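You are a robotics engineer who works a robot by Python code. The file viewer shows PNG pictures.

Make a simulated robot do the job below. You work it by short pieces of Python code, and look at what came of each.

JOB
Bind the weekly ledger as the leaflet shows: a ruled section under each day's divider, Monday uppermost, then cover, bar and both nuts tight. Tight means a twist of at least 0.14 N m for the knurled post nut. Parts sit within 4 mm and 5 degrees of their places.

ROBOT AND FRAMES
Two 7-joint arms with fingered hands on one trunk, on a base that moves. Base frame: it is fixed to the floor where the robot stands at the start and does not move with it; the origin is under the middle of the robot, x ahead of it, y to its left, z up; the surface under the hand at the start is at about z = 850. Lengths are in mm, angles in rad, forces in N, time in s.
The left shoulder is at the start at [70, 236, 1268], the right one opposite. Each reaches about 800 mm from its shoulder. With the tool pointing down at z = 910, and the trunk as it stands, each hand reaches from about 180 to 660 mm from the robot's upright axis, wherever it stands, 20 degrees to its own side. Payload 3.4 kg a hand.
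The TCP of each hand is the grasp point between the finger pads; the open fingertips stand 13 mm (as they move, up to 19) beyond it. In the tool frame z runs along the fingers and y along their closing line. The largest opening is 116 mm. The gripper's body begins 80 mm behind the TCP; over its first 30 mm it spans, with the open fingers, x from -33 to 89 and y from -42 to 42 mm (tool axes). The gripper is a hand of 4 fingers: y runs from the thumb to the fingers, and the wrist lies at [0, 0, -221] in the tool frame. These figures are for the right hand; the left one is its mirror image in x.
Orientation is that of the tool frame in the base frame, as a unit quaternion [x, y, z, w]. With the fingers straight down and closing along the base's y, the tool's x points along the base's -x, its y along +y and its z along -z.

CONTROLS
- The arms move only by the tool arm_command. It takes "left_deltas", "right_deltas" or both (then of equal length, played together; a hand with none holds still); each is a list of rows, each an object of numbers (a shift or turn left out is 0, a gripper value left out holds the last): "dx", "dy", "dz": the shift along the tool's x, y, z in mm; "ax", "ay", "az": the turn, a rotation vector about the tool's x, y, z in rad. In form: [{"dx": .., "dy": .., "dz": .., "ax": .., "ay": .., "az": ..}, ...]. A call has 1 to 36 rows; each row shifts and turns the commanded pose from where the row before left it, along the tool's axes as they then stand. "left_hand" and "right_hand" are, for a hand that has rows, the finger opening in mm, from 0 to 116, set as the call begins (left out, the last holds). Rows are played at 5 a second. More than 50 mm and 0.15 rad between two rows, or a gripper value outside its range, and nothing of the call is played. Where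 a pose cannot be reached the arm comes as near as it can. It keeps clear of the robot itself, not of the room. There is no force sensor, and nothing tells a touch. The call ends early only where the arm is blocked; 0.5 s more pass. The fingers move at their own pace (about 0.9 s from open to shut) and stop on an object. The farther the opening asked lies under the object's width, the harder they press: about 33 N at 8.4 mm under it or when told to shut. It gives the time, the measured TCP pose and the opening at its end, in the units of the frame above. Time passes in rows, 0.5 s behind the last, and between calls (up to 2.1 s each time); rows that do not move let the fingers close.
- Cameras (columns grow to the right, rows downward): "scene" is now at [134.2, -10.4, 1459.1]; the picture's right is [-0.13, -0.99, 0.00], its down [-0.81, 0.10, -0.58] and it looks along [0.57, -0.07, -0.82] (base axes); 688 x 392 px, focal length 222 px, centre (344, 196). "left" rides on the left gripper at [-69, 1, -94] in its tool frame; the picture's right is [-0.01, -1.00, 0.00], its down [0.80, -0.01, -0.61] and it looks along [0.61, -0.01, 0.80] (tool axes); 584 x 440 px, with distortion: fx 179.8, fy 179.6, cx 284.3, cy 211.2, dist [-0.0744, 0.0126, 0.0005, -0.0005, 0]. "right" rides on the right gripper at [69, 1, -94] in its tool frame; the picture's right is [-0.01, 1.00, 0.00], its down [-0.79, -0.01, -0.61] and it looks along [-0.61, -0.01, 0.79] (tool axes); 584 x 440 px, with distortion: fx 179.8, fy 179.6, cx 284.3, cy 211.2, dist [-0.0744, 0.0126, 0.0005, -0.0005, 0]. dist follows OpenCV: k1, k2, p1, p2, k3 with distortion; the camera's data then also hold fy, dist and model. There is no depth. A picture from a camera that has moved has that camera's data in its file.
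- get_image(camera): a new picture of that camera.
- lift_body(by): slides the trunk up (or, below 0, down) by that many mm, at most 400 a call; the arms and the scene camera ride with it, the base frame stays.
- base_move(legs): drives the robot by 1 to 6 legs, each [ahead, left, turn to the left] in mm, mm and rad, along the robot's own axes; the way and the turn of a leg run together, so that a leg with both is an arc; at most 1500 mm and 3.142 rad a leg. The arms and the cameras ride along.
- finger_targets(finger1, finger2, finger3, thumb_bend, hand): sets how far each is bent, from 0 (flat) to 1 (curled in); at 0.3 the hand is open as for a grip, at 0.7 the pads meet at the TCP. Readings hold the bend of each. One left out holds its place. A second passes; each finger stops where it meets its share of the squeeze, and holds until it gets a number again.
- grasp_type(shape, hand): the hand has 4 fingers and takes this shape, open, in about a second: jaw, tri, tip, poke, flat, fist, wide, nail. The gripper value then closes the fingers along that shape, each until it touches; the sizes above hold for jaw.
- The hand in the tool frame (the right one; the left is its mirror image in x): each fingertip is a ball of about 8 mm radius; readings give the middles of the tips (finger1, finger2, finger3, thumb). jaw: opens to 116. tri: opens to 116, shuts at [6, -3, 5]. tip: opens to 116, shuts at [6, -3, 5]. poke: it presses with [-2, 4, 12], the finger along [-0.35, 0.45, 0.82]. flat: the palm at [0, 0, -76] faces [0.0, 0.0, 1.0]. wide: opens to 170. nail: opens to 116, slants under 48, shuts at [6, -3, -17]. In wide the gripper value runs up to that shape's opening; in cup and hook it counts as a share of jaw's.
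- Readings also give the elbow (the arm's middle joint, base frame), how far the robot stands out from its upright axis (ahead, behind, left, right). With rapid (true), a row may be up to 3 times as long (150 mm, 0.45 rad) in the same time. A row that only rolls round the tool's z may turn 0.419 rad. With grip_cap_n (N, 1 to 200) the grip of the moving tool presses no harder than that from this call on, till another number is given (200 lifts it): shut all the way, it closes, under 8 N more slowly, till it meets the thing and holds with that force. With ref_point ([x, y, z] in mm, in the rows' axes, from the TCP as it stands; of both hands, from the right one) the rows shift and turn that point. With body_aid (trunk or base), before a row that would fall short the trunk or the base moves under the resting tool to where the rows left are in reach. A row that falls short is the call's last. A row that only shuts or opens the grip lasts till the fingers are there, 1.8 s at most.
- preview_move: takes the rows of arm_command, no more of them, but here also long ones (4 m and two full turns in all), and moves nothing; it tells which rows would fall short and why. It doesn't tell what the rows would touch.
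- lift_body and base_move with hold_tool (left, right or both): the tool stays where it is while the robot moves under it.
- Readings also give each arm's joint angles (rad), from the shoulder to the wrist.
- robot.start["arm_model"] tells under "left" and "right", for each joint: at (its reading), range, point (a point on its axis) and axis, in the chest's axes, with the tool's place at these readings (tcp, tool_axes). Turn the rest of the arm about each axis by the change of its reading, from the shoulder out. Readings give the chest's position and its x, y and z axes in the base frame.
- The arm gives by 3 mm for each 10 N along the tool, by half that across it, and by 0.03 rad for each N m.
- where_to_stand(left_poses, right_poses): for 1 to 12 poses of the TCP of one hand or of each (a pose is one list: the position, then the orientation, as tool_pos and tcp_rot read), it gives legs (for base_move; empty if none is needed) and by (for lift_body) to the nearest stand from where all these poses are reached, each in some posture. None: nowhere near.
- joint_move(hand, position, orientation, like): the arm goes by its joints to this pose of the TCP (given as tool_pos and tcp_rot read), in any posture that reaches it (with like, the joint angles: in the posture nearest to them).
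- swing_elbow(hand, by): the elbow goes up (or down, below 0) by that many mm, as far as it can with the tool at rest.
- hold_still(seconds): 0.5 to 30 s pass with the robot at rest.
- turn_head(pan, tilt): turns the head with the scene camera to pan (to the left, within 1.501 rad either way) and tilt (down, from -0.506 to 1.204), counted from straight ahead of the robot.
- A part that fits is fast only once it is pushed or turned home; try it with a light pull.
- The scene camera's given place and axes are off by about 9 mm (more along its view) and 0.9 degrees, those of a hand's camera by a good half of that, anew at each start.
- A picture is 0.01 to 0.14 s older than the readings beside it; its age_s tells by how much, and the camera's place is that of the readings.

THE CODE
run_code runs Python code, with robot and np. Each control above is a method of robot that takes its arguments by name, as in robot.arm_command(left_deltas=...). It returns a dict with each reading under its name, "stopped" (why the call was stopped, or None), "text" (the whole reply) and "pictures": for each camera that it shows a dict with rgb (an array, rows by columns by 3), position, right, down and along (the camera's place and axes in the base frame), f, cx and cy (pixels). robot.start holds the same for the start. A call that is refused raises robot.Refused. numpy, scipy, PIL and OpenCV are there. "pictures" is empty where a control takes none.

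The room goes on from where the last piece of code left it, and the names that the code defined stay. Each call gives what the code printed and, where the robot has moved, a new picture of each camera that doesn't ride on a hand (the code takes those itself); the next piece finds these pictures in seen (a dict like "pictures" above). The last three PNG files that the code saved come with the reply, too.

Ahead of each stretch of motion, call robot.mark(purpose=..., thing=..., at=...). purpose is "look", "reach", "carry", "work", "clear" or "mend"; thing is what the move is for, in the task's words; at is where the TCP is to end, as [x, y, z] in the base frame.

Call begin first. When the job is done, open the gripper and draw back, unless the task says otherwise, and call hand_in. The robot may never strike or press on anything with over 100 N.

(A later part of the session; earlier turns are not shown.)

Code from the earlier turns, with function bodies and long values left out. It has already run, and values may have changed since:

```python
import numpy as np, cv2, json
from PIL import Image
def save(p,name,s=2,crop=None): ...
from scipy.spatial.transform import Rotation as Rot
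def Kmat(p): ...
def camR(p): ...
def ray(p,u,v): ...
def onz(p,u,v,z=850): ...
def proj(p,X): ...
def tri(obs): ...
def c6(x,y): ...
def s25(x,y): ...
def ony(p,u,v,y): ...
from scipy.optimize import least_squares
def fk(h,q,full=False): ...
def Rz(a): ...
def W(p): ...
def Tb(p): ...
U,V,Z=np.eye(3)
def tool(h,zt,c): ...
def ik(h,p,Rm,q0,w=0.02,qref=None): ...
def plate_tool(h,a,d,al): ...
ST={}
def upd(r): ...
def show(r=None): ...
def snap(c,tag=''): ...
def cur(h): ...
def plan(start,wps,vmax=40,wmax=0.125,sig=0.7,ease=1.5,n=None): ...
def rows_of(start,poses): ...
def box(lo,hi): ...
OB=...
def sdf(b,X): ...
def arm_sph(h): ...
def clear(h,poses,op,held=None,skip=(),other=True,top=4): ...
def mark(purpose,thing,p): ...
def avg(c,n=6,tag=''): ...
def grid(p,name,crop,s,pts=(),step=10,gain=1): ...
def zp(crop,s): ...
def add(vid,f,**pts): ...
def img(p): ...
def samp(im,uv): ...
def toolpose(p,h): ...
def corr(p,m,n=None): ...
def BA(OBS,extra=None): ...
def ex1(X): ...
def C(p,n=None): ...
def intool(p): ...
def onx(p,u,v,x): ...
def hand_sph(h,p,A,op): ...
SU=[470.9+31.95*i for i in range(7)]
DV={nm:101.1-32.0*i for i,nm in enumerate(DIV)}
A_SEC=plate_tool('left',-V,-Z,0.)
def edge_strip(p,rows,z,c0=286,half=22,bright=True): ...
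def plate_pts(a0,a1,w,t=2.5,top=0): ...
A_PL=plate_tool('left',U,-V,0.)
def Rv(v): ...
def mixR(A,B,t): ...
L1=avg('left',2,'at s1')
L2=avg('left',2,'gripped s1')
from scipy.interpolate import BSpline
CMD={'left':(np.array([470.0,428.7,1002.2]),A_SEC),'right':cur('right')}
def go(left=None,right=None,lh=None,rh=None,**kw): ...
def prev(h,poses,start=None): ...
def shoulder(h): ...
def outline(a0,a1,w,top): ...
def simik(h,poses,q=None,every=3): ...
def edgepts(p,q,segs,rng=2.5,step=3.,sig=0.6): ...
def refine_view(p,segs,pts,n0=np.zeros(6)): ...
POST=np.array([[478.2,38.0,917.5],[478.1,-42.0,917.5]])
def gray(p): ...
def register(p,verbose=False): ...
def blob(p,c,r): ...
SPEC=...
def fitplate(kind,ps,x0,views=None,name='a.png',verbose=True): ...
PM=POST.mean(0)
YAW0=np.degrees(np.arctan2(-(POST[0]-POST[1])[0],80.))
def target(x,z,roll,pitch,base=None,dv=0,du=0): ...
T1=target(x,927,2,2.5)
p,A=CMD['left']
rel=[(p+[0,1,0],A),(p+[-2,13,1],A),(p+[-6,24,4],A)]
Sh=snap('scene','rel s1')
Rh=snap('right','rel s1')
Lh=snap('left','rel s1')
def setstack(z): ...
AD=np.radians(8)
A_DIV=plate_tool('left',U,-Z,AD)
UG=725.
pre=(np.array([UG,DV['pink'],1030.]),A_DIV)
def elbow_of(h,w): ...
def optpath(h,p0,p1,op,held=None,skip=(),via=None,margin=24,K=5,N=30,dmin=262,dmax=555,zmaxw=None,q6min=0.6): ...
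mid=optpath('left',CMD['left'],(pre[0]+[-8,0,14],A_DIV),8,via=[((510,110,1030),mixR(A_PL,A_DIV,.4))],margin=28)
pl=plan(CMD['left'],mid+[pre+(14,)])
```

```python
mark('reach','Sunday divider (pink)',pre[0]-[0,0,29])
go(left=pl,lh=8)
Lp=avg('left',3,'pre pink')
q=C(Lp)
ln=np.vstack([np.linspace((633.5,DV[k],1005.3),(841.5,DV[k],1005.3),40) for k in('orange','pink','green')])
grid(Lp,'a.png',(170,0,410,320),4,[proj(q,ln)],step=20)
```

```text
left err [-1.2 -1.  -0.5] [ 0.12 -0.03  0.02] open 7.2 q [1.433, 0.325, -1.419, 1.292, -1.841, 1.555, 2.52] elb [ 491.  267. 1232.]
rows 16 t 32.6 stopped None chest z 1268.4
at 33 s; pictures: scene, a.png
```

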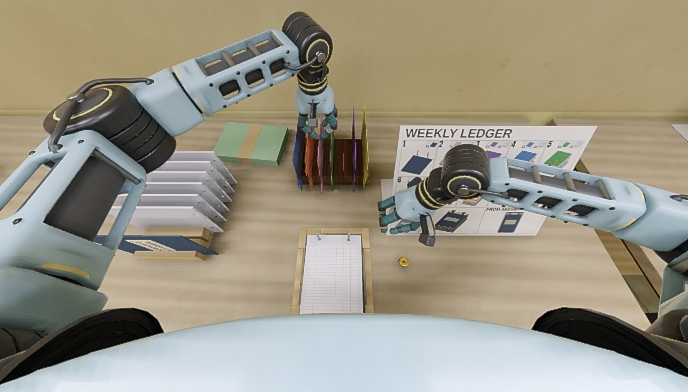

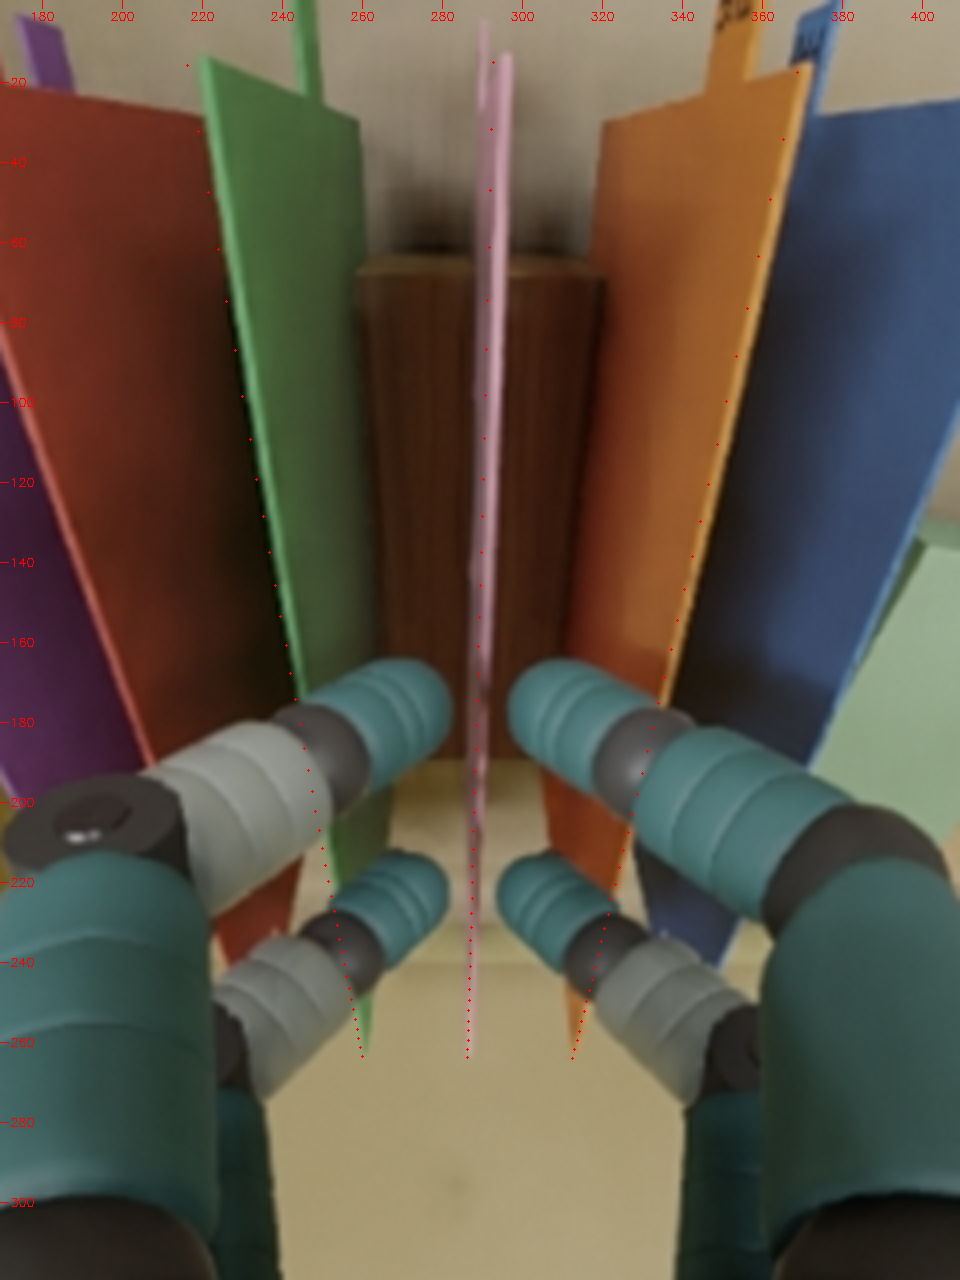

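```python
def topedge(p,near,far,L=210.,A=None):
    """top edge (level, known length) relative to the TCP, in table axes"""
    q=intool(p);A=CMD['left'][1] if A is None else A
    o,d0=ray(q,*near);_,d1=ray(q,*far);o,d0,d1=A@o,A@d0,A@d1
    a,b=d0/-d0[2],d1/-d1[2];h=L/np.linalg.norm(a-b)
    e0,e1=o+a*h,o+b*h; print('near',e0.round(1),'far',e1.round(1),'abs',(e0+CMD['left'][0]).round(1),(e1+CMD['left'][0]).round(1)); return e0,e1
e0,e1=topedge(Lp,(295.7,12.7),(286.8,263.5))
topedge(Lp,(220.8,13.5),(261,263.5)); topedge(Lp,(370.5,15.3),(312.7,263.5))
topedge(L1,(296.9,17.7),(286.3,301.3),A=A_SEC);topedge(L2,(293.2,15.5),(285,301.6),A=A_SEC)
```

```text
near [-91.2   2.2 -25.5] far [118.8   1.4 -25.5] abs [ 633.8   39.3 1004.5] [ 843.8   38.5 1004.5]
near [-91.1 -29.3 -25. ] far [118.9 -30.1 -25. ] abs [ 633.9    7.8 1005. ] [ 843.9    7.  1005. ]
near [-91.2  33.9 -25.7] far [118.8  33.2 -25.7] abs [ 633.8   71.  1004.3] [ 843.8   70.3 1004.3]
near [ 1.4 86.9  1.9] far [   0.8 -123.1    1.9] abs [ 726.4  124.  1031.9] [ 725.8  -86.  1031.9]
near [ 1.8 87.1  2.2] far [   1.  -122.9    2.2] abs [ 726.8  124.2 1032.2] [ 726.   -85.8 1032.2]
at 33 s; pictures: none, as the robot has not moved
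```

```python
def holemid_tool(far,A,kind,a):
    sp=SPEC[kind]; w=far-sp['e']*a-sp['W']/2*Z; m=A.T@w; m[1]=sp['t']/2; return m
def sagged(m,droop): 
    c=np.array([0,0,3.7]); return c+Rv([droop,0,0])@(m-c)
m1=sagged(holemid_tool(np.array([1,-122.9,2.2]),A_SEC,'sec',-V),4.4)
BIAS=np.array([478.72,-1.66,926.69])-(T1[0]+T1[1]@m1); print(m1,BIAS, np.degrees(Rot.from_matrix(Rv([2.33,2.51,-.1])@(T1[1]@Rv([4.4,0,0])@A_PL.T).T).as_rotvec()))
def hoverpose(m,al,droop,z,roll,pitch):
    A=Rv([roll,pitch,YAW0])@plate_tool('left',U,-V,al)@Rv([-droop,0,0])
    return np.array([PM[0],PM[1],z])-BIAS-A@sagged(m,droop),A
def heldpts(e0,e1,A,kind,n=(9,7)):
    a=(e1-e0)/np.linalg.norm(e1-e0); s0=e0-(15*a if kind=='div' else 0)
    Y=np.array([s0+(e1-s0)*i-Z*SPEC[kind]['W']*j for i in np.linspace(0,1,n[0]) for j in np.linspace(0,1,n[1])])@A; Y[:,1]=0; return Y
G=CMD['left'][0]+[0,1.7,-29.7]; print(clear('left',[(G,A_DIV)],8))
go(left=plan(CMD['left'],[(G,A_DIV,12)]))
go(left=[CMD['left']],lh=0); print(ST['left_fingertips'])
Lg=avg('left',2,'grip pink')
grid(Lg,'a.png',(170,0,410,320),4,step=20)
```

```text
[109.9   -2.73  71.79] [-3.84  1.25 -0.87] [ 0.16  0.3  -1.01]
[(('hand', 'orange'), (-0.9, 0)), (('hand', 'pink'), (1.6, 0)), (('hand', 'green'), (1.6, 0)), (('hand', 'blue'), (22.2, 0))]
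left err [-1.2 -0.5 -0.3] [0.1  0.08 0.01] open 7.2 q [1.388, 0.33, -1.443, 1.285, -1.871, 1.503, 2.519] elb [ 490.  268. 1222.]
rows 4 t 33.7 stopped None chest z 1268.4
left err [-1.8  1.4 -0.6] [ 0.11  0.08 -0.1 ] open 0.0 q [1.386, 0.33, -1.443, 1.285, -1.871, 1.501, 2.517] elb [ 490.  268. 1222.]
rows 1 t 34.8 stopped None chest z 1268.4
[[-19.2, 6.0, 4.1], [19.2, 6.2, 3.9], [18.9, -5.5, 2.9], [-19.2, -4.9, 2.8]]
at 35 s; pictures: scene, a.png
```

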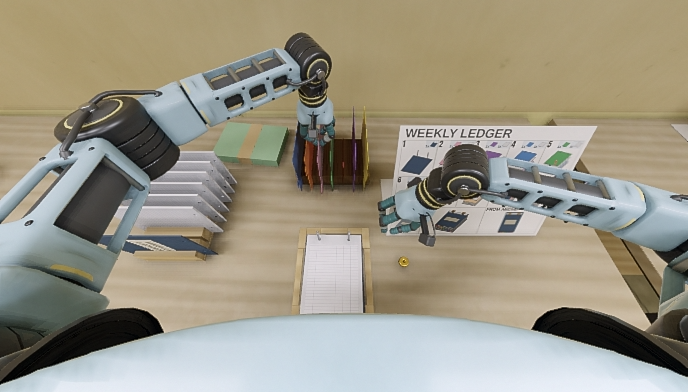

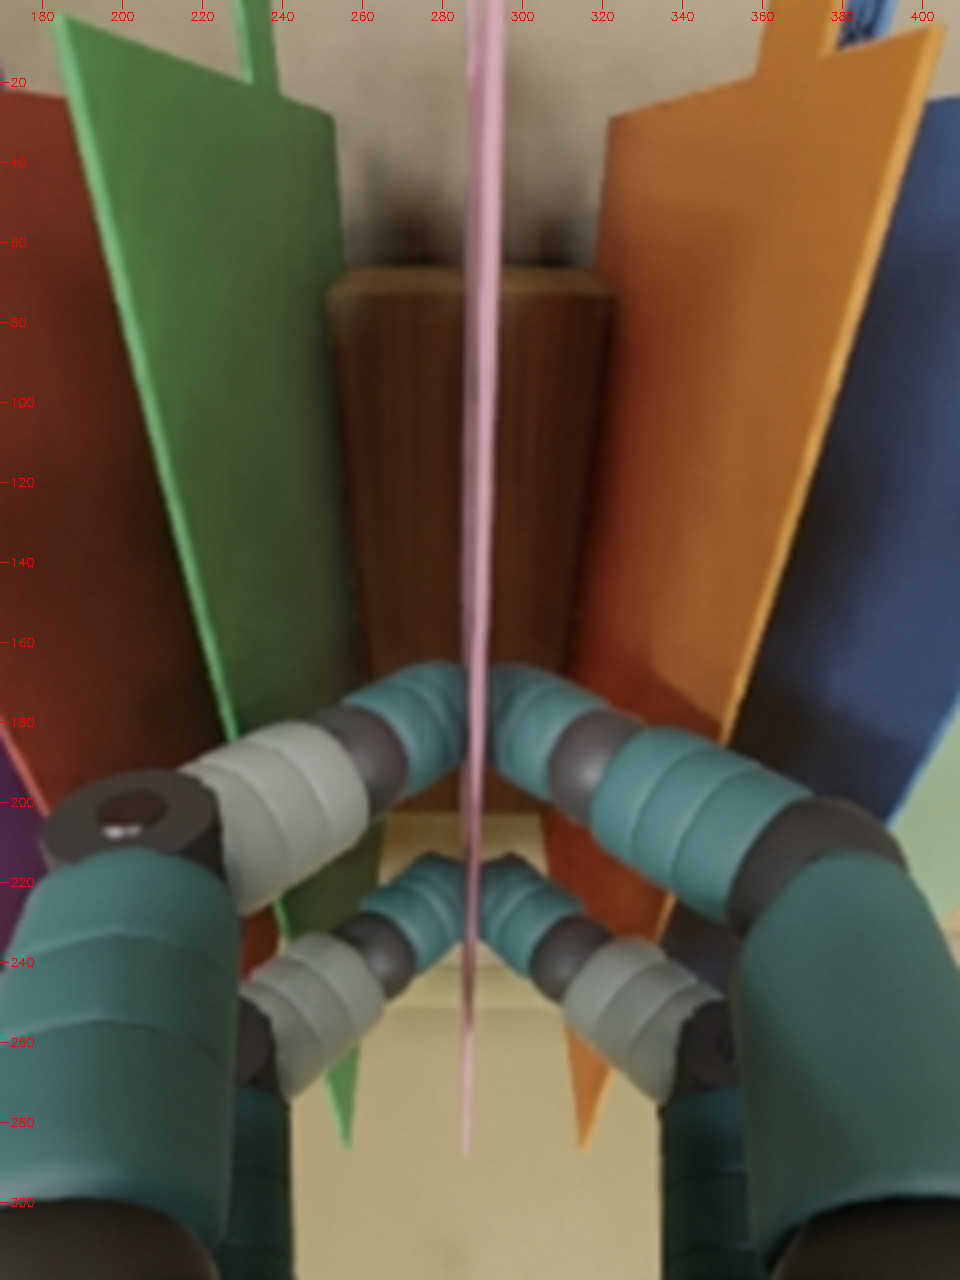

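```python
def carry(name,kind,e0,e1,al,droop,z,roll,pitch,via,yaw=1.0,run=True,lift=57):
    p,A=CMD['left']; a=(e1-e0)/np.linalg.norm(e1-e0)
    m=holemid_tool(e1,A,kind,a); H=heldpts(e0,e1,A,kind); HF=heldpts(e0,e1,A,kind,(24,16))
    Ah=Rv([roll,pitch,YAW0+yaw])@plate_tool('left',U,-V,al)@Rv([-droop,0,0])
    hov=(np.array([PM[0],PM[1],z])-BIAS-Ah@Rv([0,-yaw*0,0])@sagged(m,droop),Ah)
    up=(p+[0,0,lift],A); ab=(hov[0]+[0,3,13],hov[1])
    mid=optpath('left',up,ab,3,H,skip=(name,),via=via)
    pl=plan(CMD['left'],[up+(20,)]+mid+[hov+(9,)])
    print(len(pl),'hover',hov[0],clear('left',pl[3:],3,HF,skip=(name,),top=6)); t=prev('left',pl); print(t)
    return pl,t
E0,E1=e0+[0,-1.7,29.7+.7],e1+[0,-1.7,29.7+.7]
pl,t=carry('pink','div',E0,E1,AD,1.5,927,1.5,2.5,[((600,70,1085),mixR(A_DIV,A_PL,.15)),((470,110,1040),mixR(A_DIV,A_PL,.55))])
simik('left',pl,every=2)
```

```text
22 hover [375.21  64.03 933.6 ] [(('held', 'postL'), (12.2, 18)), (('held', 'postR'), (12.2, 18)), (('held', 'drack'), (17.8, 0)), (('held', 'green'), (19.8, 5)), (('hand', 'cover'), (22.4, 14)), (('held', 'orange'), (22.7, 5))]
every row is in reach
0 [ 725.   39. 1007.] [ 0.14 -0.   -0.99] [ 1.39  0.31 -1.44  1.25 -1.86  1.51  2.5 ] 0.0 0.0 [ 489.  264. 1226.] [ 694.   39. 1226.]
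2 [ 722.   39. 1045.] [ 0.14 -0.   -0.99] [ 1.45  0.33 -1.41  1.28 -1.83  1.58  2.51] 0.0 0.0 [ 491.  267. 1241.] [ 692.   39. 1264.]
4 [ 672.   42. 1072.] [ 0.1  -0.03 -0.99] [ 1.46  0.45 -1.36  1.54 -1.75  1.65  2.63] 0.0 0.0 [ 482.  300. 1246.] [ 650.   50. 1292.]
6 [ 594.   51. 1085.] [ 0.03 -0.1  -0.99] [ 1.42  0.62 -1.29  1.87 -1.63  1.68  2.78] 0.0 0.0 [ 461.  343. 1242.] [ 587.   72. 1306.]
8 [ 522.   69. 1086.] [-0.03 -0.26 -0.97] [ 1.32  0.88 -1.2   2.19 -1.5   1.56  2.84] 0.0 0.0 [ 416.  400. 1230.] [ 529.  126. 1299.]
10 [ 483.   82. 1070.] [-0.07 -0.48 -0.87] [ 1.14  1.18 -1.15  2.36 -1.38  1.27  2.67] 0.0 0.0 [ 345.  450. 1227.] [ 498.  189. 1264.]
12 [ 462.   88. 1049.] [-0.06 -0.68 -0.73] [ 0.97  1.43 -1.19  2.41 -1.22  0.94  2.35] 0.0 0.0 [ 284.  474. 1241.] [ 476.  239. 1210.]
14 [ 438.   88. 1025.] [-0.02 -0.84 -0.54] [ 0.81  1.58 -1.33  2.42 -0.9   0.66  1.84] 0.0 0.0 [ 248.  481. 1256.] [ 443.  274. 1145.]
16 [404.  81. 999.] [ 0.06 -0.94 -0.33] [ 0.68  1.6  -1.55  2.38 -0.34  0.52  1.03] 0.0 0.0 [ 237.  481. 1253.] [ 390.  290. 1072.]
18 [379.  71. 964.] [ 0.14 -0.99 -0.11] [ 0.47  1.43 -1.63  2.18  0.14  0.68  0.36] 0.0 0.0 [ 252.  474. 1209.] [349. 289. 987.]
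20 [375.  65. 937.] [ 0.16 -0.99 -0.01] [ 0.39  1.29 -1.63  2.01  0.22  0.8   0.23] 0.0 0.0 [ 262.  462. 1173.] [341. 283. 938.]
21 [375.  64. 934.] [ 0.16 -0.99 -0.01] [ 0.38  1.28 -1.63  2.    0.22  0.81  0.22] 0.0 0.0 [ 263.  461. 1170.] [341. 283. 935.]
at 35 s; pictures: scene
```

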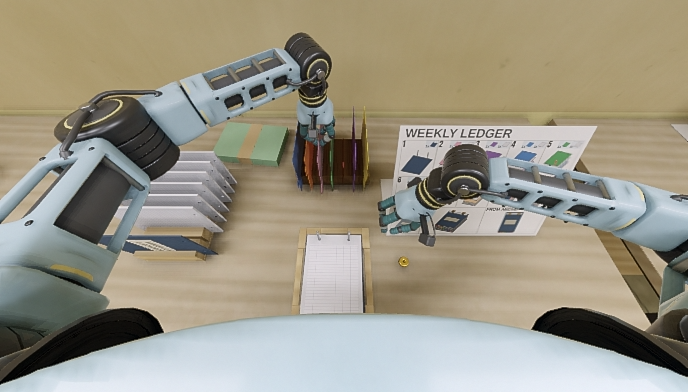

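```python
mark('carry','Sunday divider (pink)',pl[-1][0])
go(left=pl); del OB['pink']
def measure(kind,z,roll=1.5,pitch=2.5):
    global Sh,Rh
    Sh=avg('scene',6,'hov'); Rh=avg('right',4,'hov')
    return fitplate(kind,[Rh,Sh],np.r_[PM[:2],z,roll,pitch,0.])
x=measure('div',927)
grid(Rh,'b.png',(260,0,520,200),4,step=20)
```

```text
left err [-1.8 -0.   0. ] [ 0.26  0.14 -0.46] open 0.0 q [0.41, 1.286, -1.658, 2.004, 0.229, 0.808, 0.213] elb [ 264.  460. 1173.]
rows 22 t 40.1 stopped None chest z 1269.1
fit [479.39  -0.72 923.76   3.83   3.83  -0.22 147.56  12.88] [(7, array([-0.2, -0.4, -0.6, -0.3,  0. ,  0.1])), (8, array([-0.1, -0.3,  1.4, -0. , -0.5, -0.1]))]
   ('right', [0.2, -0.0, -0.01], [[-0.04, -0.02], [0.39, -0.03]], [np.float32(31.1), np.float32(41.8)])
   ('scene', [-0.1, -0.01, 0.0], [[-0.01, -0.37], [0.11, -0.19]], [np.float32(5.4), np.float32(4.9)])
  hole - post tip: L [1.44 1.19 8.92] R [1.04 1.37 3.59]
at 40 s; pictures: scene, a.png, b.png
```

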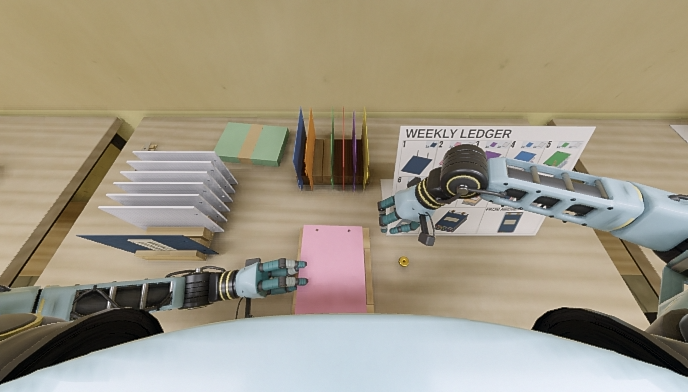

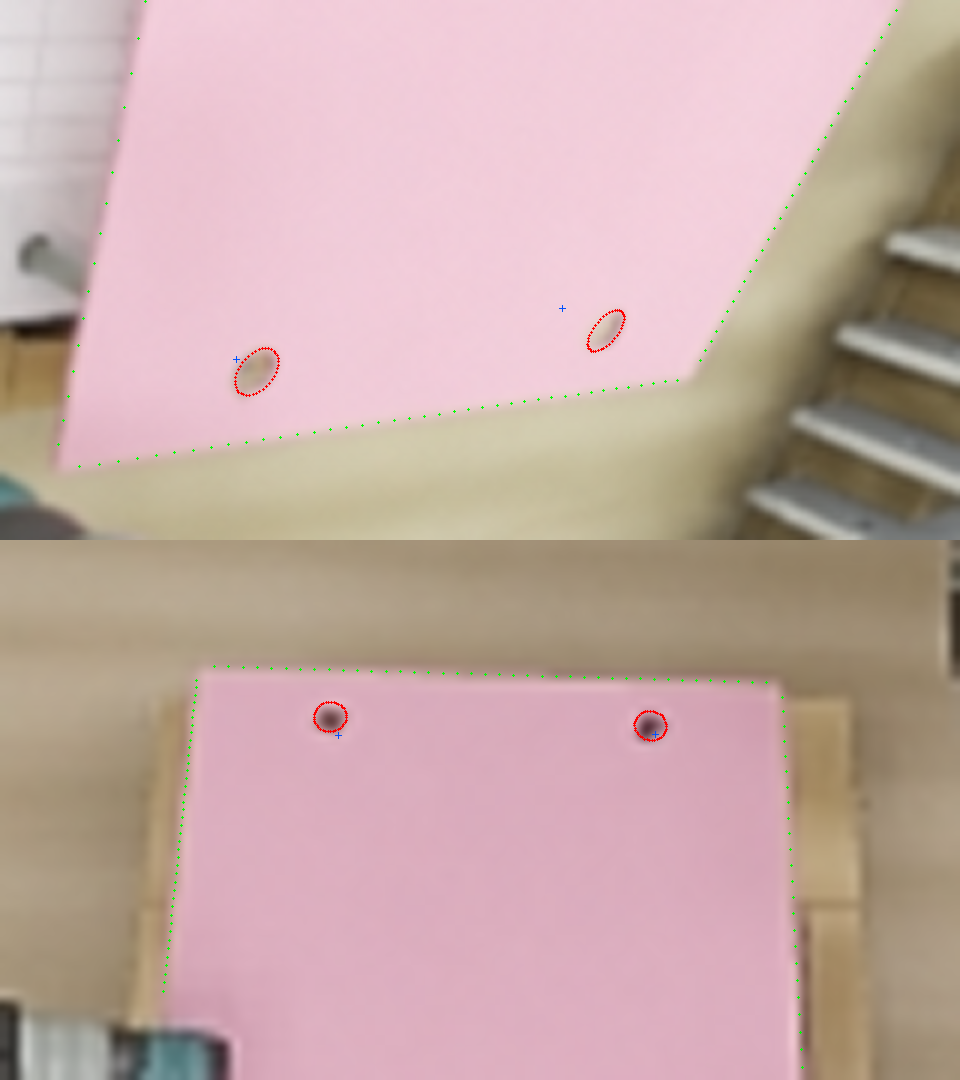

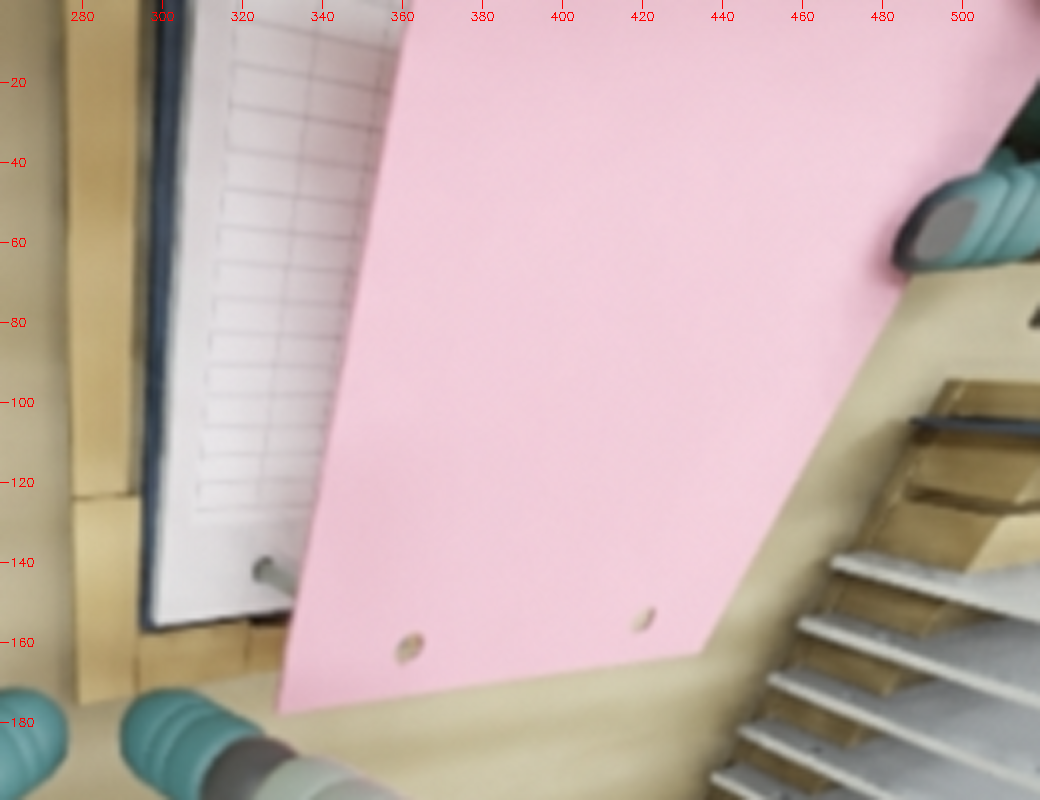

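```python
def thread(x,z,roll,pitch,kind,op=3):
    T0=target(x,x[2]-0.5,roll,pitch); T1=target(x,z,roll,pitch)
    pl=[T0]+plan(T0,[T1+(5.5,)],ease=1.2); print('TCP',T1[0].round(1),'wrist',(T1[0]-221*T1[1][:,2]).round(1),clear('left',[T1],12,top=3))
    go(left=pl)
    global Sh,Rh,Lh
    Sh=avg('scene',3,'on'); Rh=avg('right',2,'on'); Lh=avg('left',2,'on')
    qr=register(Rh);t=np.linspace(0,6.28,40);xx=np.r_[PM[:2],z];D=Rv([roll,pitch,YAW0])
    ring=np.vstack([(np.array([0,s,0])+4*np.c_[np.cos(t),np.sin(t),0*t])@D.T+xx for s in(40,-40)])
    ol=np.vstack([np.linspace(a,b,25) for a,b in(((13,74,0),(13,-74,0)),((13,74,0),(-60,74,0)),((13,-74,0),(-60,-74,0)))])@D.T+xx
    a=grid(Rh,None,(310,100,470,190),6,[proj(qr,ring),proj(qr,ol),proj(qr,POST)],step=0); b=grid(Lh,None,(240,200,400,310),6,step=0)
    Image.fromarray(np.vstack([a,b])).save('a.png')
mark('work','Sunday divider (pink)',CMD['left'][0]-[0,0,17])
thread(x,907,2.5,3.5,'div')
```

```text
TCP [373.7  62.6 914.7] wrist [338.6 280.8 910.9] [(('hand', 'frame'), (5.0, 0)), (('hand', 'table'), (9.1, 0)), (('hand', 'stack'), (10.7, 0))]
left err [-1.6 -0.7  0.2] [-0.13  0.01  0.03] open 0.0 q [0.375, 1.211, -1.655, 1.906, 0.25, 0.86, 0.171] elb [ 266.  453. 1154.]
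rows 6 t 41.9 stopped None chest z 1269.1
at 42 s; pictures: scene, a.png
```

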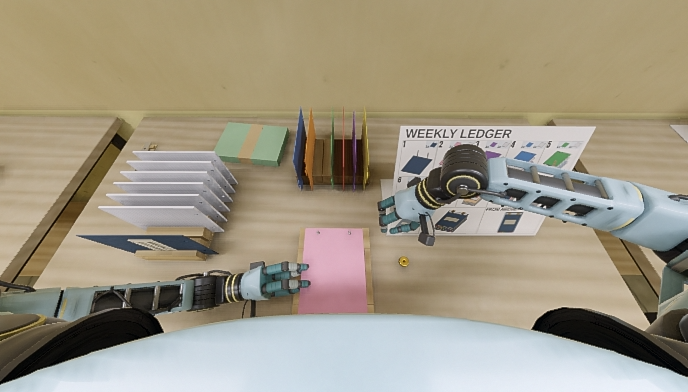

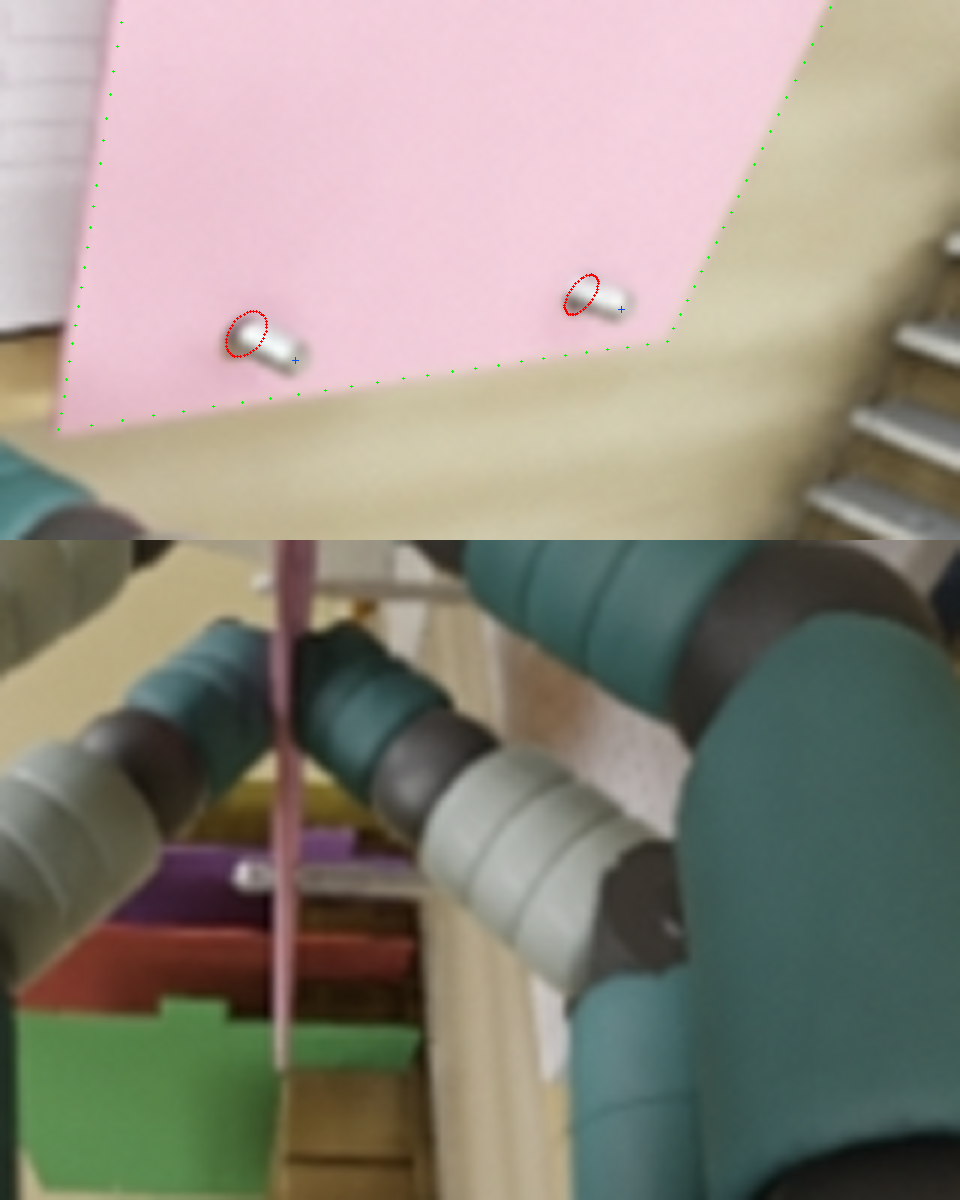

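```python
STACK=[859.0]
def lying(kind,z,name='b.png'):
    """fit u, v, yaw, height and tilt of the top sheet from its outline"""
    global Sh,Rh
    Sh=avg('scene',3,'lie'); Rh=avg('right',3,'lie'); qs=[register(Rh),register(Sh)]; sp=SPEC[kind]; w,e=sp['W']/2,sp['e']
    x=np.r_[PM[:2],z,0,0,0.]
    tf=lambda x,Y:np.asarray(Y,float)@Rv(x[3:6]).T+x[:3]
    sg=np.array([((e,w-4,0),(e,-w+4,0)),((e-4,w,0),(-165,w,0)),((e-4,-w,0),(-165,-w,0))],float)
    a=grid(Rh,None,(270,0,470,185),4,[proj(qs[0],np.vstack([tf(x,np.linspace(a,b,14)) for a,b in sg])),proj(qs[0],np.c_[POST[:,:2],[z,z]])],step=0)
    b=grid(Lh,None,(280,20,480,300),185*4/280,step=0)
    n=min(len(a),len(b)); Image.fromarray(np.hstack([a[:n],b[:n]])).save(name)
    # how far the sheet's colour reaches beyond its flat outline (left side, right camera)
    inn=samp(img(Rh),proj(qs[0],tf(x,np.linspace((-15,w-8,0),(-100,w-8,0),12)))); out=samp(img(Rh),proj(qs[0],tf(x,np.linspace((-15,w+13,0),(-100,w+13,0),12))))
    rin=samp(img(Rh),proj(qs[0],tf(x,np.linspace((-15,-w+5,0),(-100,-w+5,0),12)))); fo=samp(img(Rh),proj(qs[0],tf(x,np.linspace((e+7,20,0),(e+7,0,0),6))))
    d=[np.linalg.norm(np.median(inn,0)-np.median(k,0)) for k in(out,fo,rin)]; print('colour steps: left, far, across',np.round(d))
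    return d[0]>25 and d[1]>25 and d[2]<45
def release(thing,kind,op=10,dz=3):
    global Lh
    p,A=CMD['left']; rel=[(p+[0,1,0],A),(p+[-2,14,1],A),(p+[-6,27,dz],A)]
    mark('clear',thing,rel[-1][0]); go(left=rel,lh=op); Lh=snap('left','rel')
    STACK.append(STACK[-1]+SPEC[kind]['t']); setstack(STACK[-1])
    return lying(kind,STACK[-1])
def reach(thing,pre,op,via,run=True,back=(0,0,14)):
    global Lp
    mid=optpath('left',CMD['left'],(pre[0]+back,pre[1]),op,via=via,margin=28)
    pl=plan(CMD['left'],mid+[pre+(14,)]); c=clear('left',pl[1:],op,top=4); t=prev('left',pl); print(len(pl),c,t)
    if not run or c[0][1][0]<9 or not t.startswith('every row is in reach'): simik('left',pl); return None
    mark('reach',thing,pre[0]-[0,0,27]); go(left=pl,lh=op); Lp=avg('left',3,'pre')
    Image.fromarray(np.hstack([grid(Lp,None,(255,0,330,70),8),grid(Lp,None,(255,235,330,305),8),cv2.resize(grid(Lp,None,(140,0,440,320),2,step=0),(525,560))])).save('c.png'); return pl
ok=release('Sunday divider (pink)','div',op=9); print(ok)
if ok: reach('ruled section 2',(np.array([SU[1]-0.5,426,1029.]),A_SEC),11,[((420,200,1040),mixR(A_PL,A_SEC,.5))])
```

```text
left err [-1.1  0.6 -0.1] [-0.05  0.03  0.04] open 7.1 q [0.368, 1.279, -1.658, 1.899, 0.229, 0.935, 0.185] elb [ 263.  459. 1166.]
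rows 3 t 43.0 stopped None chest z 1269.1
colour steps: left, far, across [ 2. 18. 42.]
False
at 43 s; pictures: scene, b.png
```

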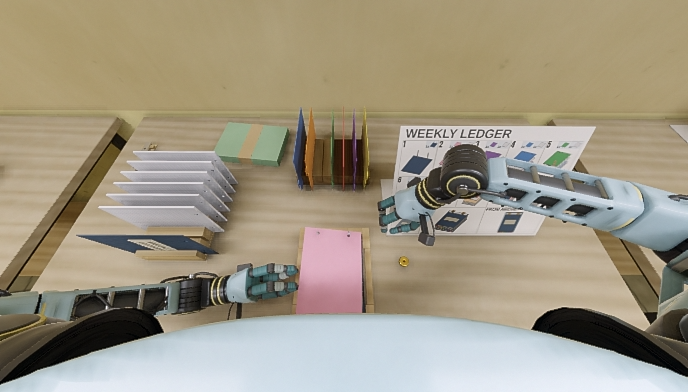

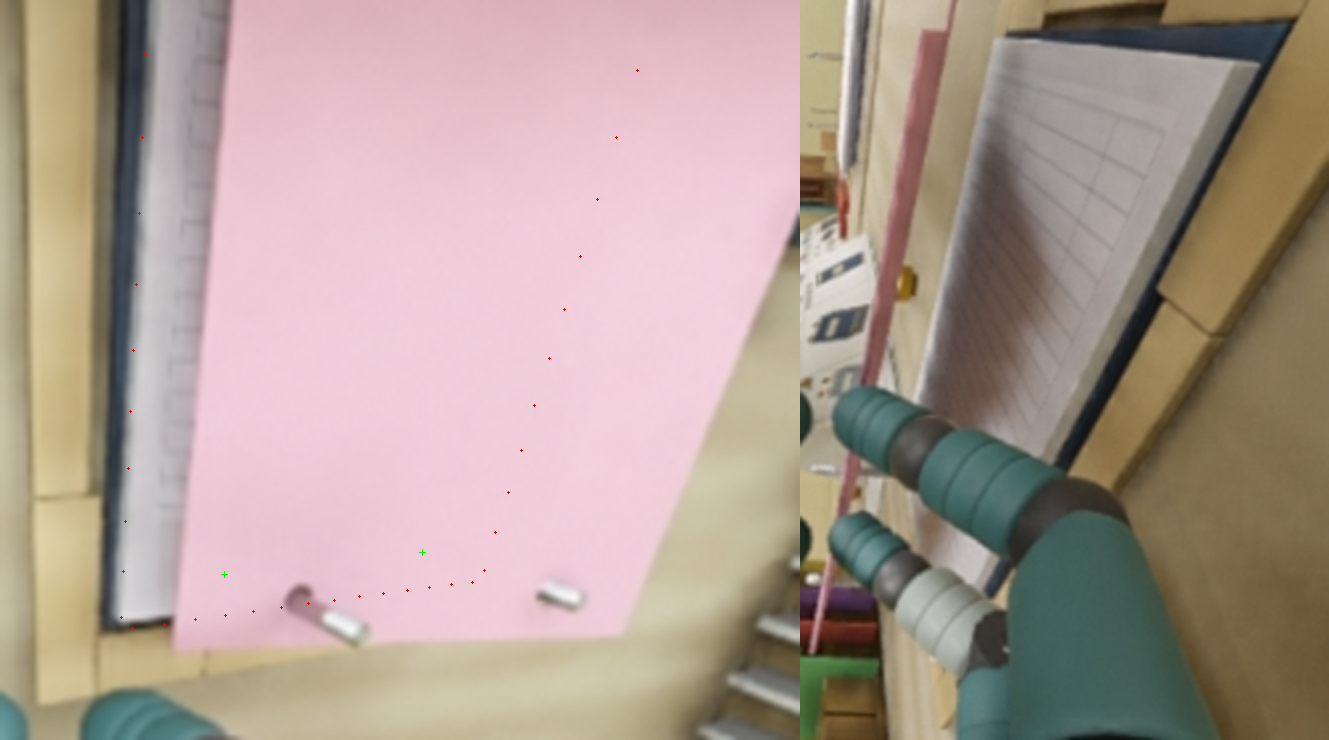

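```python
def fitoutline(kind,x0,ps=None,name='a.png',rngs=(8,5,3,2,1.5)):
    ps=ps or [Rh,Sh];qs=[register(p) for p in ps];sp=SPEC[kind];w,e=sp['W']/2,sp['e'];x=np.array(x0,float)
    tf=lambda x,Y:np.asarray(Y,float)@Rv(x[3:6]).T+x[:3]
    sg=np.array([((e,w-4,0),(e,-w+4,0)),((e-4,w,0),(-165,w,0)),((e-4,-w,0),(-165,-w,0))],float)
    for rng in rngs:
        data=[(q,edgepts(p,q,[(tf(x,a),tf(x,b)) for a,b in sg],rng=rng if p['cam']=='right' else max(1.5,rng/2),step=3 if p['cam']=='right' else 1.5)) for p,q in zip(ps,qs)]
        data=[(q,np.array([sg[e_[0],0]+e_[1]*(sg[e_[0],1]-sg[e_[0],0]) for e_ in E]),np.array([e_[2] for e_ in E]),np.array([e_[3] for e_ in E])) for q,E in data]
        x=least_squares(lambda x:np.concatenate([((proj(q,tf(x,Y))-uv)*nr).sum(1)/0.6 for q,Y,uv,nr in data]),x,loss='cauchy').x
    Hs=tf(x,[[0,40,0],[0,-40,0]]);print('outline',x.round(1),'holes',(Hs-POST).round(1).tolist())
    t=np.linspace(0,6.28,30);ring=np.vstack([tf(x,np.array([0,s,0])+4*np.c_[np.cos(t),np.sin(t),0*t]) for s in(40,-40)]);ol=np.vstack([tf(x,np.linspace(a,b,30)) for a,b in sg])
    if name: Image.fromarray(np.hstack([grid(ps[0],None,(280,20,480,180),5,[proj(qs[0],ring),proj(qs[0],ol)],step=0),grid(ps[1],None,(284,215,380,315),8,[proj(qs[1],ring),proj(qs[1],ol)],step=0)])).save(name)
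    return x
x=fitoutline('div',np.r_[PM[:2],902,10,-3,0])
Lh=avg('left',3,'jam'); grid(Lh,'b.png',(230,0,420,310),4,step=20); print(CMD['left'])
```

```text
outline [476.9  -0.8 901.1  11.7  -1.7  -1.3] holes [[-0.5, 0.3, -8.3], [-2.0, 2.0, -24.5]]
(array([367.71,  89.61, 917.74]), array([[ 0.99,  0.03,  0.16],
       [ 0.16,  0.02, -0.99],
       [-0.04,  1.  ,  0.02]]))
at 43 s; pictures: a.png, b.png
```

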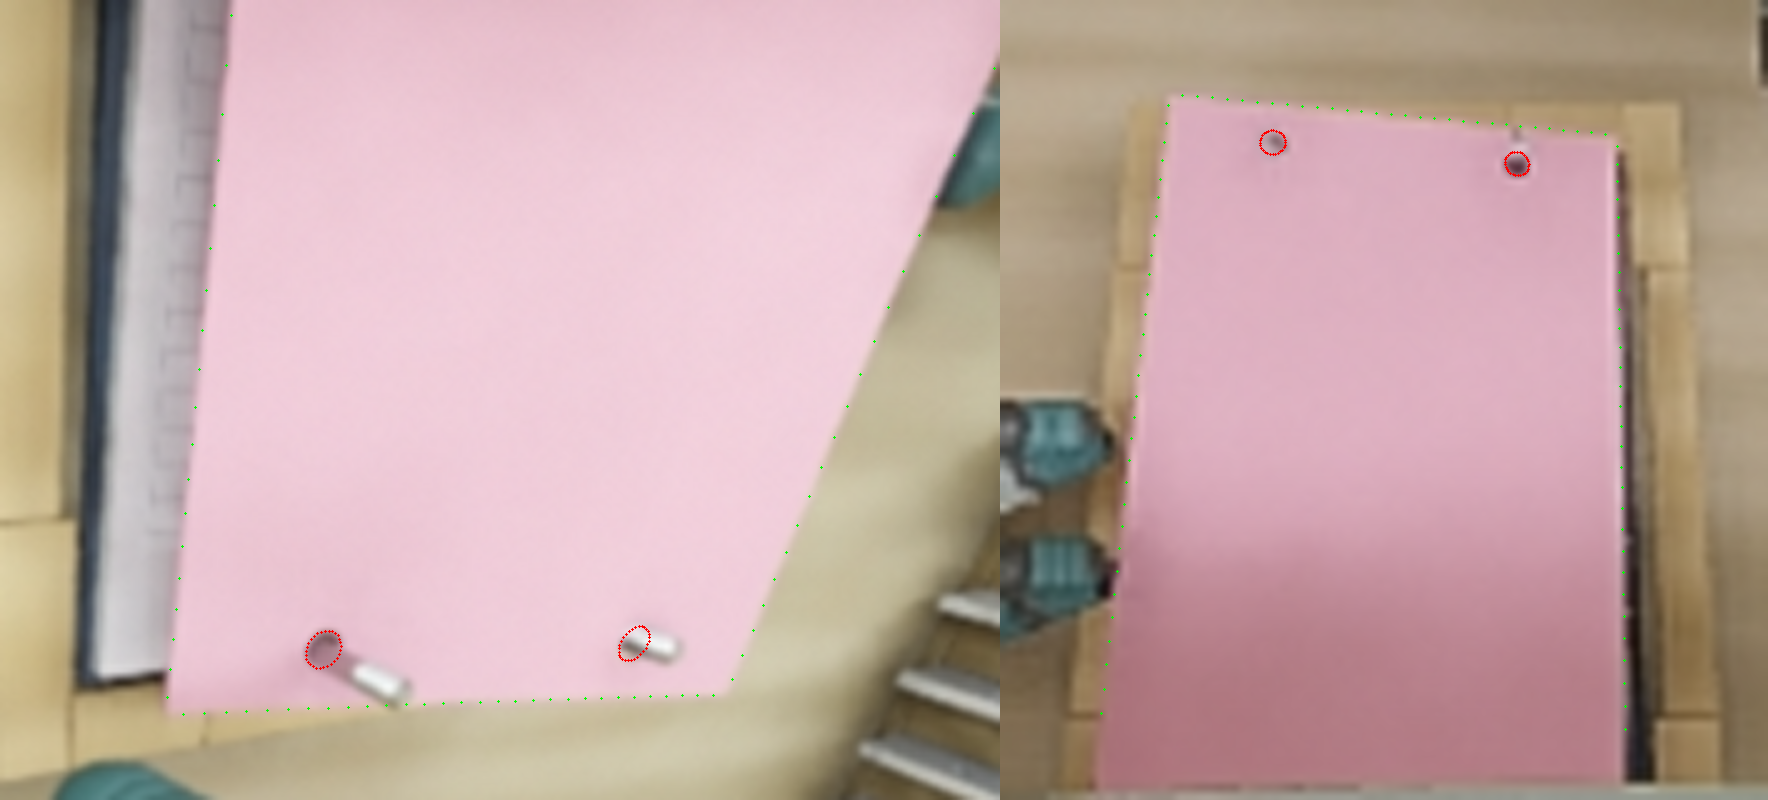

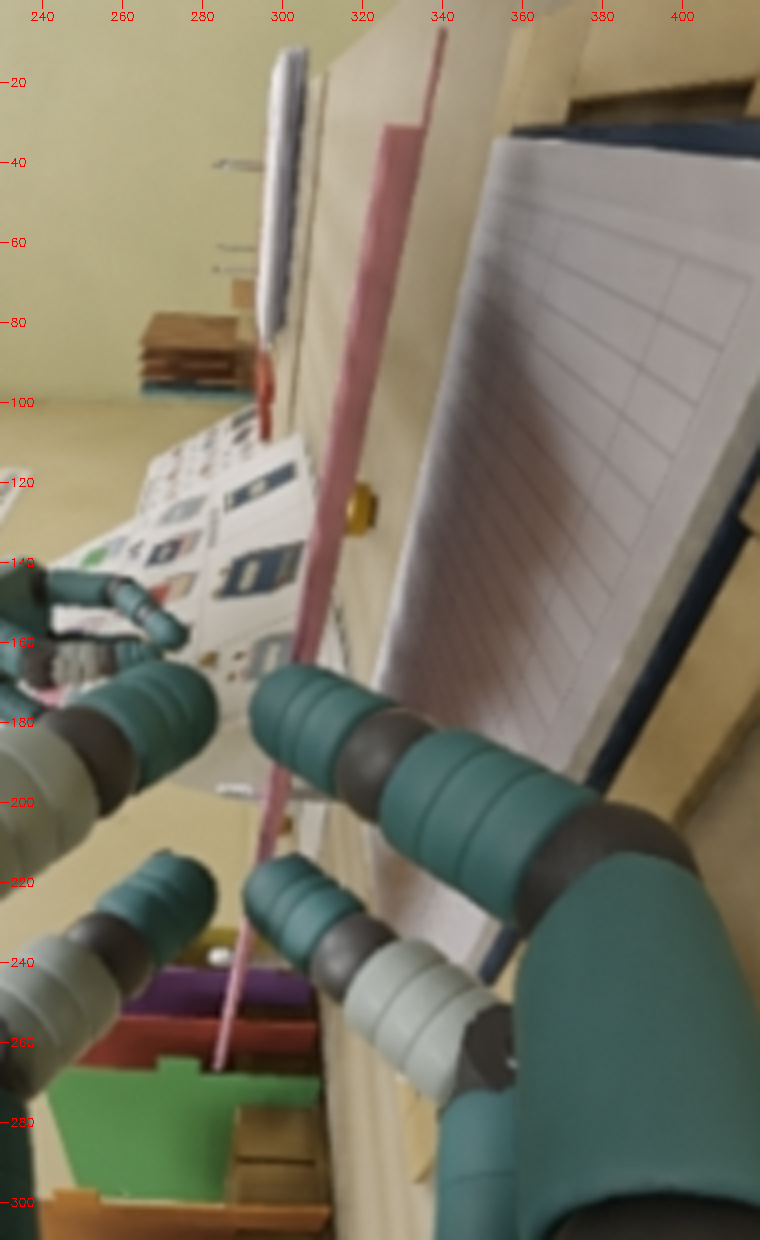

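```python
p,A=CMD['left']; rel=[(p+[-2,8,0],A),(p+[-4,15,1],A)]; print(clear('left',rel,9))
mark('clear','Sunday divider (pink)',rel[-1][0]); go(left=rel); Lh=snap('left','rel')
print(lying('div',STACK[-1]))
```

```text
[(('hand', 'table'), (13.1, 0)), (('hand', 'frame'), (26.7, 0)), (('hand', 'stack'), (36.8, 0)), (('hand', 'srack'), (46.5, 0))]
left err [-1.1 -0.5 -0.7] [-0.13  0.01  0.03] open 8.0 q [0.36, 1.311, -1.662, 1.887, 0.22, 0.979, 0.185] elb [ 259.  468. 1178.]
rows 2 t 44.0 stopped None chest z 1269.1
colour steps: left, far, across [64. 30.  1.]
True
at 44 s; pictures: scene, b.png
```

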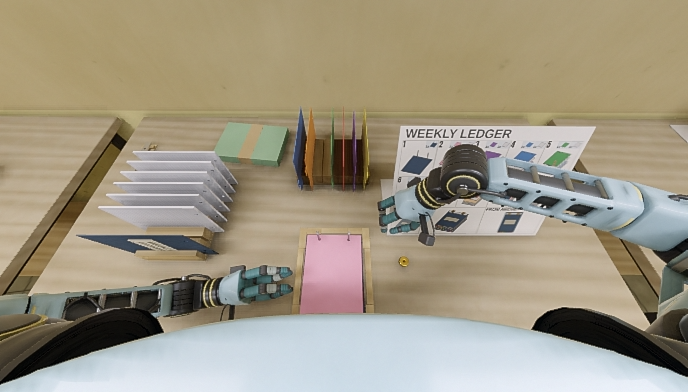

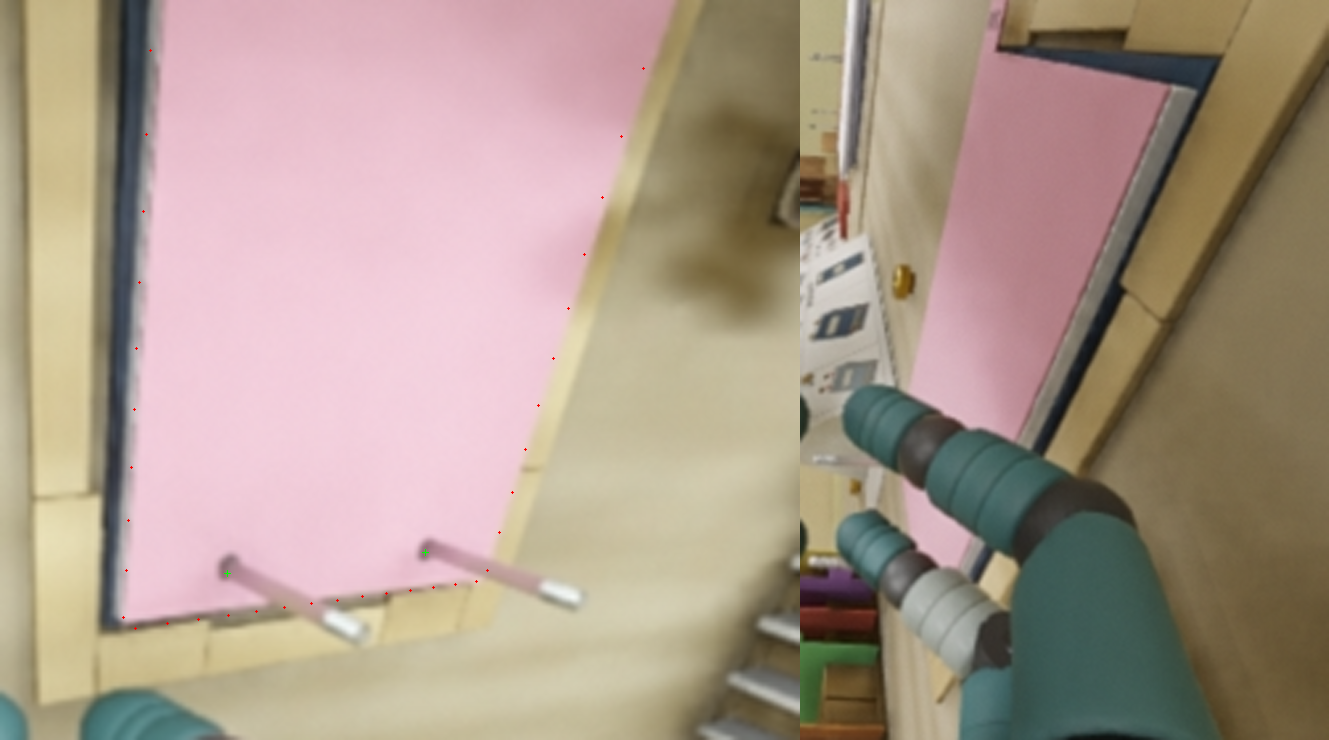

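```python
def placed(kind):
    x=fitoutline(kind,np.r_[PM[:2],STACK[-1],0,0,0],name=None,rngs=(3,2,1.5))
    c=x[:3]+Rv(x[3:6])@[SPEC[kind]['e']-SPEC[kind]['L']/2,0,0]; c0=np.r_[PM[:2],STACK[-1]]+Rv([0,0,YAW0])@[SPEC[kind]['e']-SPEC[kind]['L']/2,0,0]
    print('centre off',(c-c0).round(1)); return x
placed('div')
def release(thing,kind,op=10,dz=3):
    global Lh
    p,A=CMD['left']; rel=[(p+[0,2,0],A),(p+[-3,18,1],A),(p+[-8,32,dz*.7],A),(p+[-11,38,dz],A)]
    mark('clear',thing,rel[-1][0]); go(left=rel,lh=op); Lh=snap('left','rel')
    STACK.append(STACK[-1]+SPEC[kind]['t']); setstack(STACK[-1])
    ok=lying(kind,STACK[-1])
    if ok: placed(kind)
    return ok
pl=reach('ruled section 2',(np.array([SU[1]-0.5,426,1029.]),A_SEC),11,[((420,200,1040),mixR(A_PL,A_SEC,.5))])
```

```text
outline [478.3  -1.  855.9   2.7   0.7  -0.8] holes [[0.7, 0.9, -59.7], [-0.3, 1.0, -63.5]]
centre off [ 0.2  2.1 -3.1]
21 [(('hand', 's2'), (13.5, 19)), (('hand', 's3'), (17.0, 19)), (('hand', 'cover'), (26.6, 11)), (('hand', 'table'), (36.3, 0))] every row is in reach
left err [-0.5 -1.1  0.5] [ 0.03  0.25 -0.01] open 10.7 q [0.675, 1.836, -0.846, 2.04, -1.452, 1.346, 0.274] elb [ 208.  477. 1316.]
rows 21 t 49.5 stopped None chest z 1265.6
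at 49 s; pictures: scene, c.png
```

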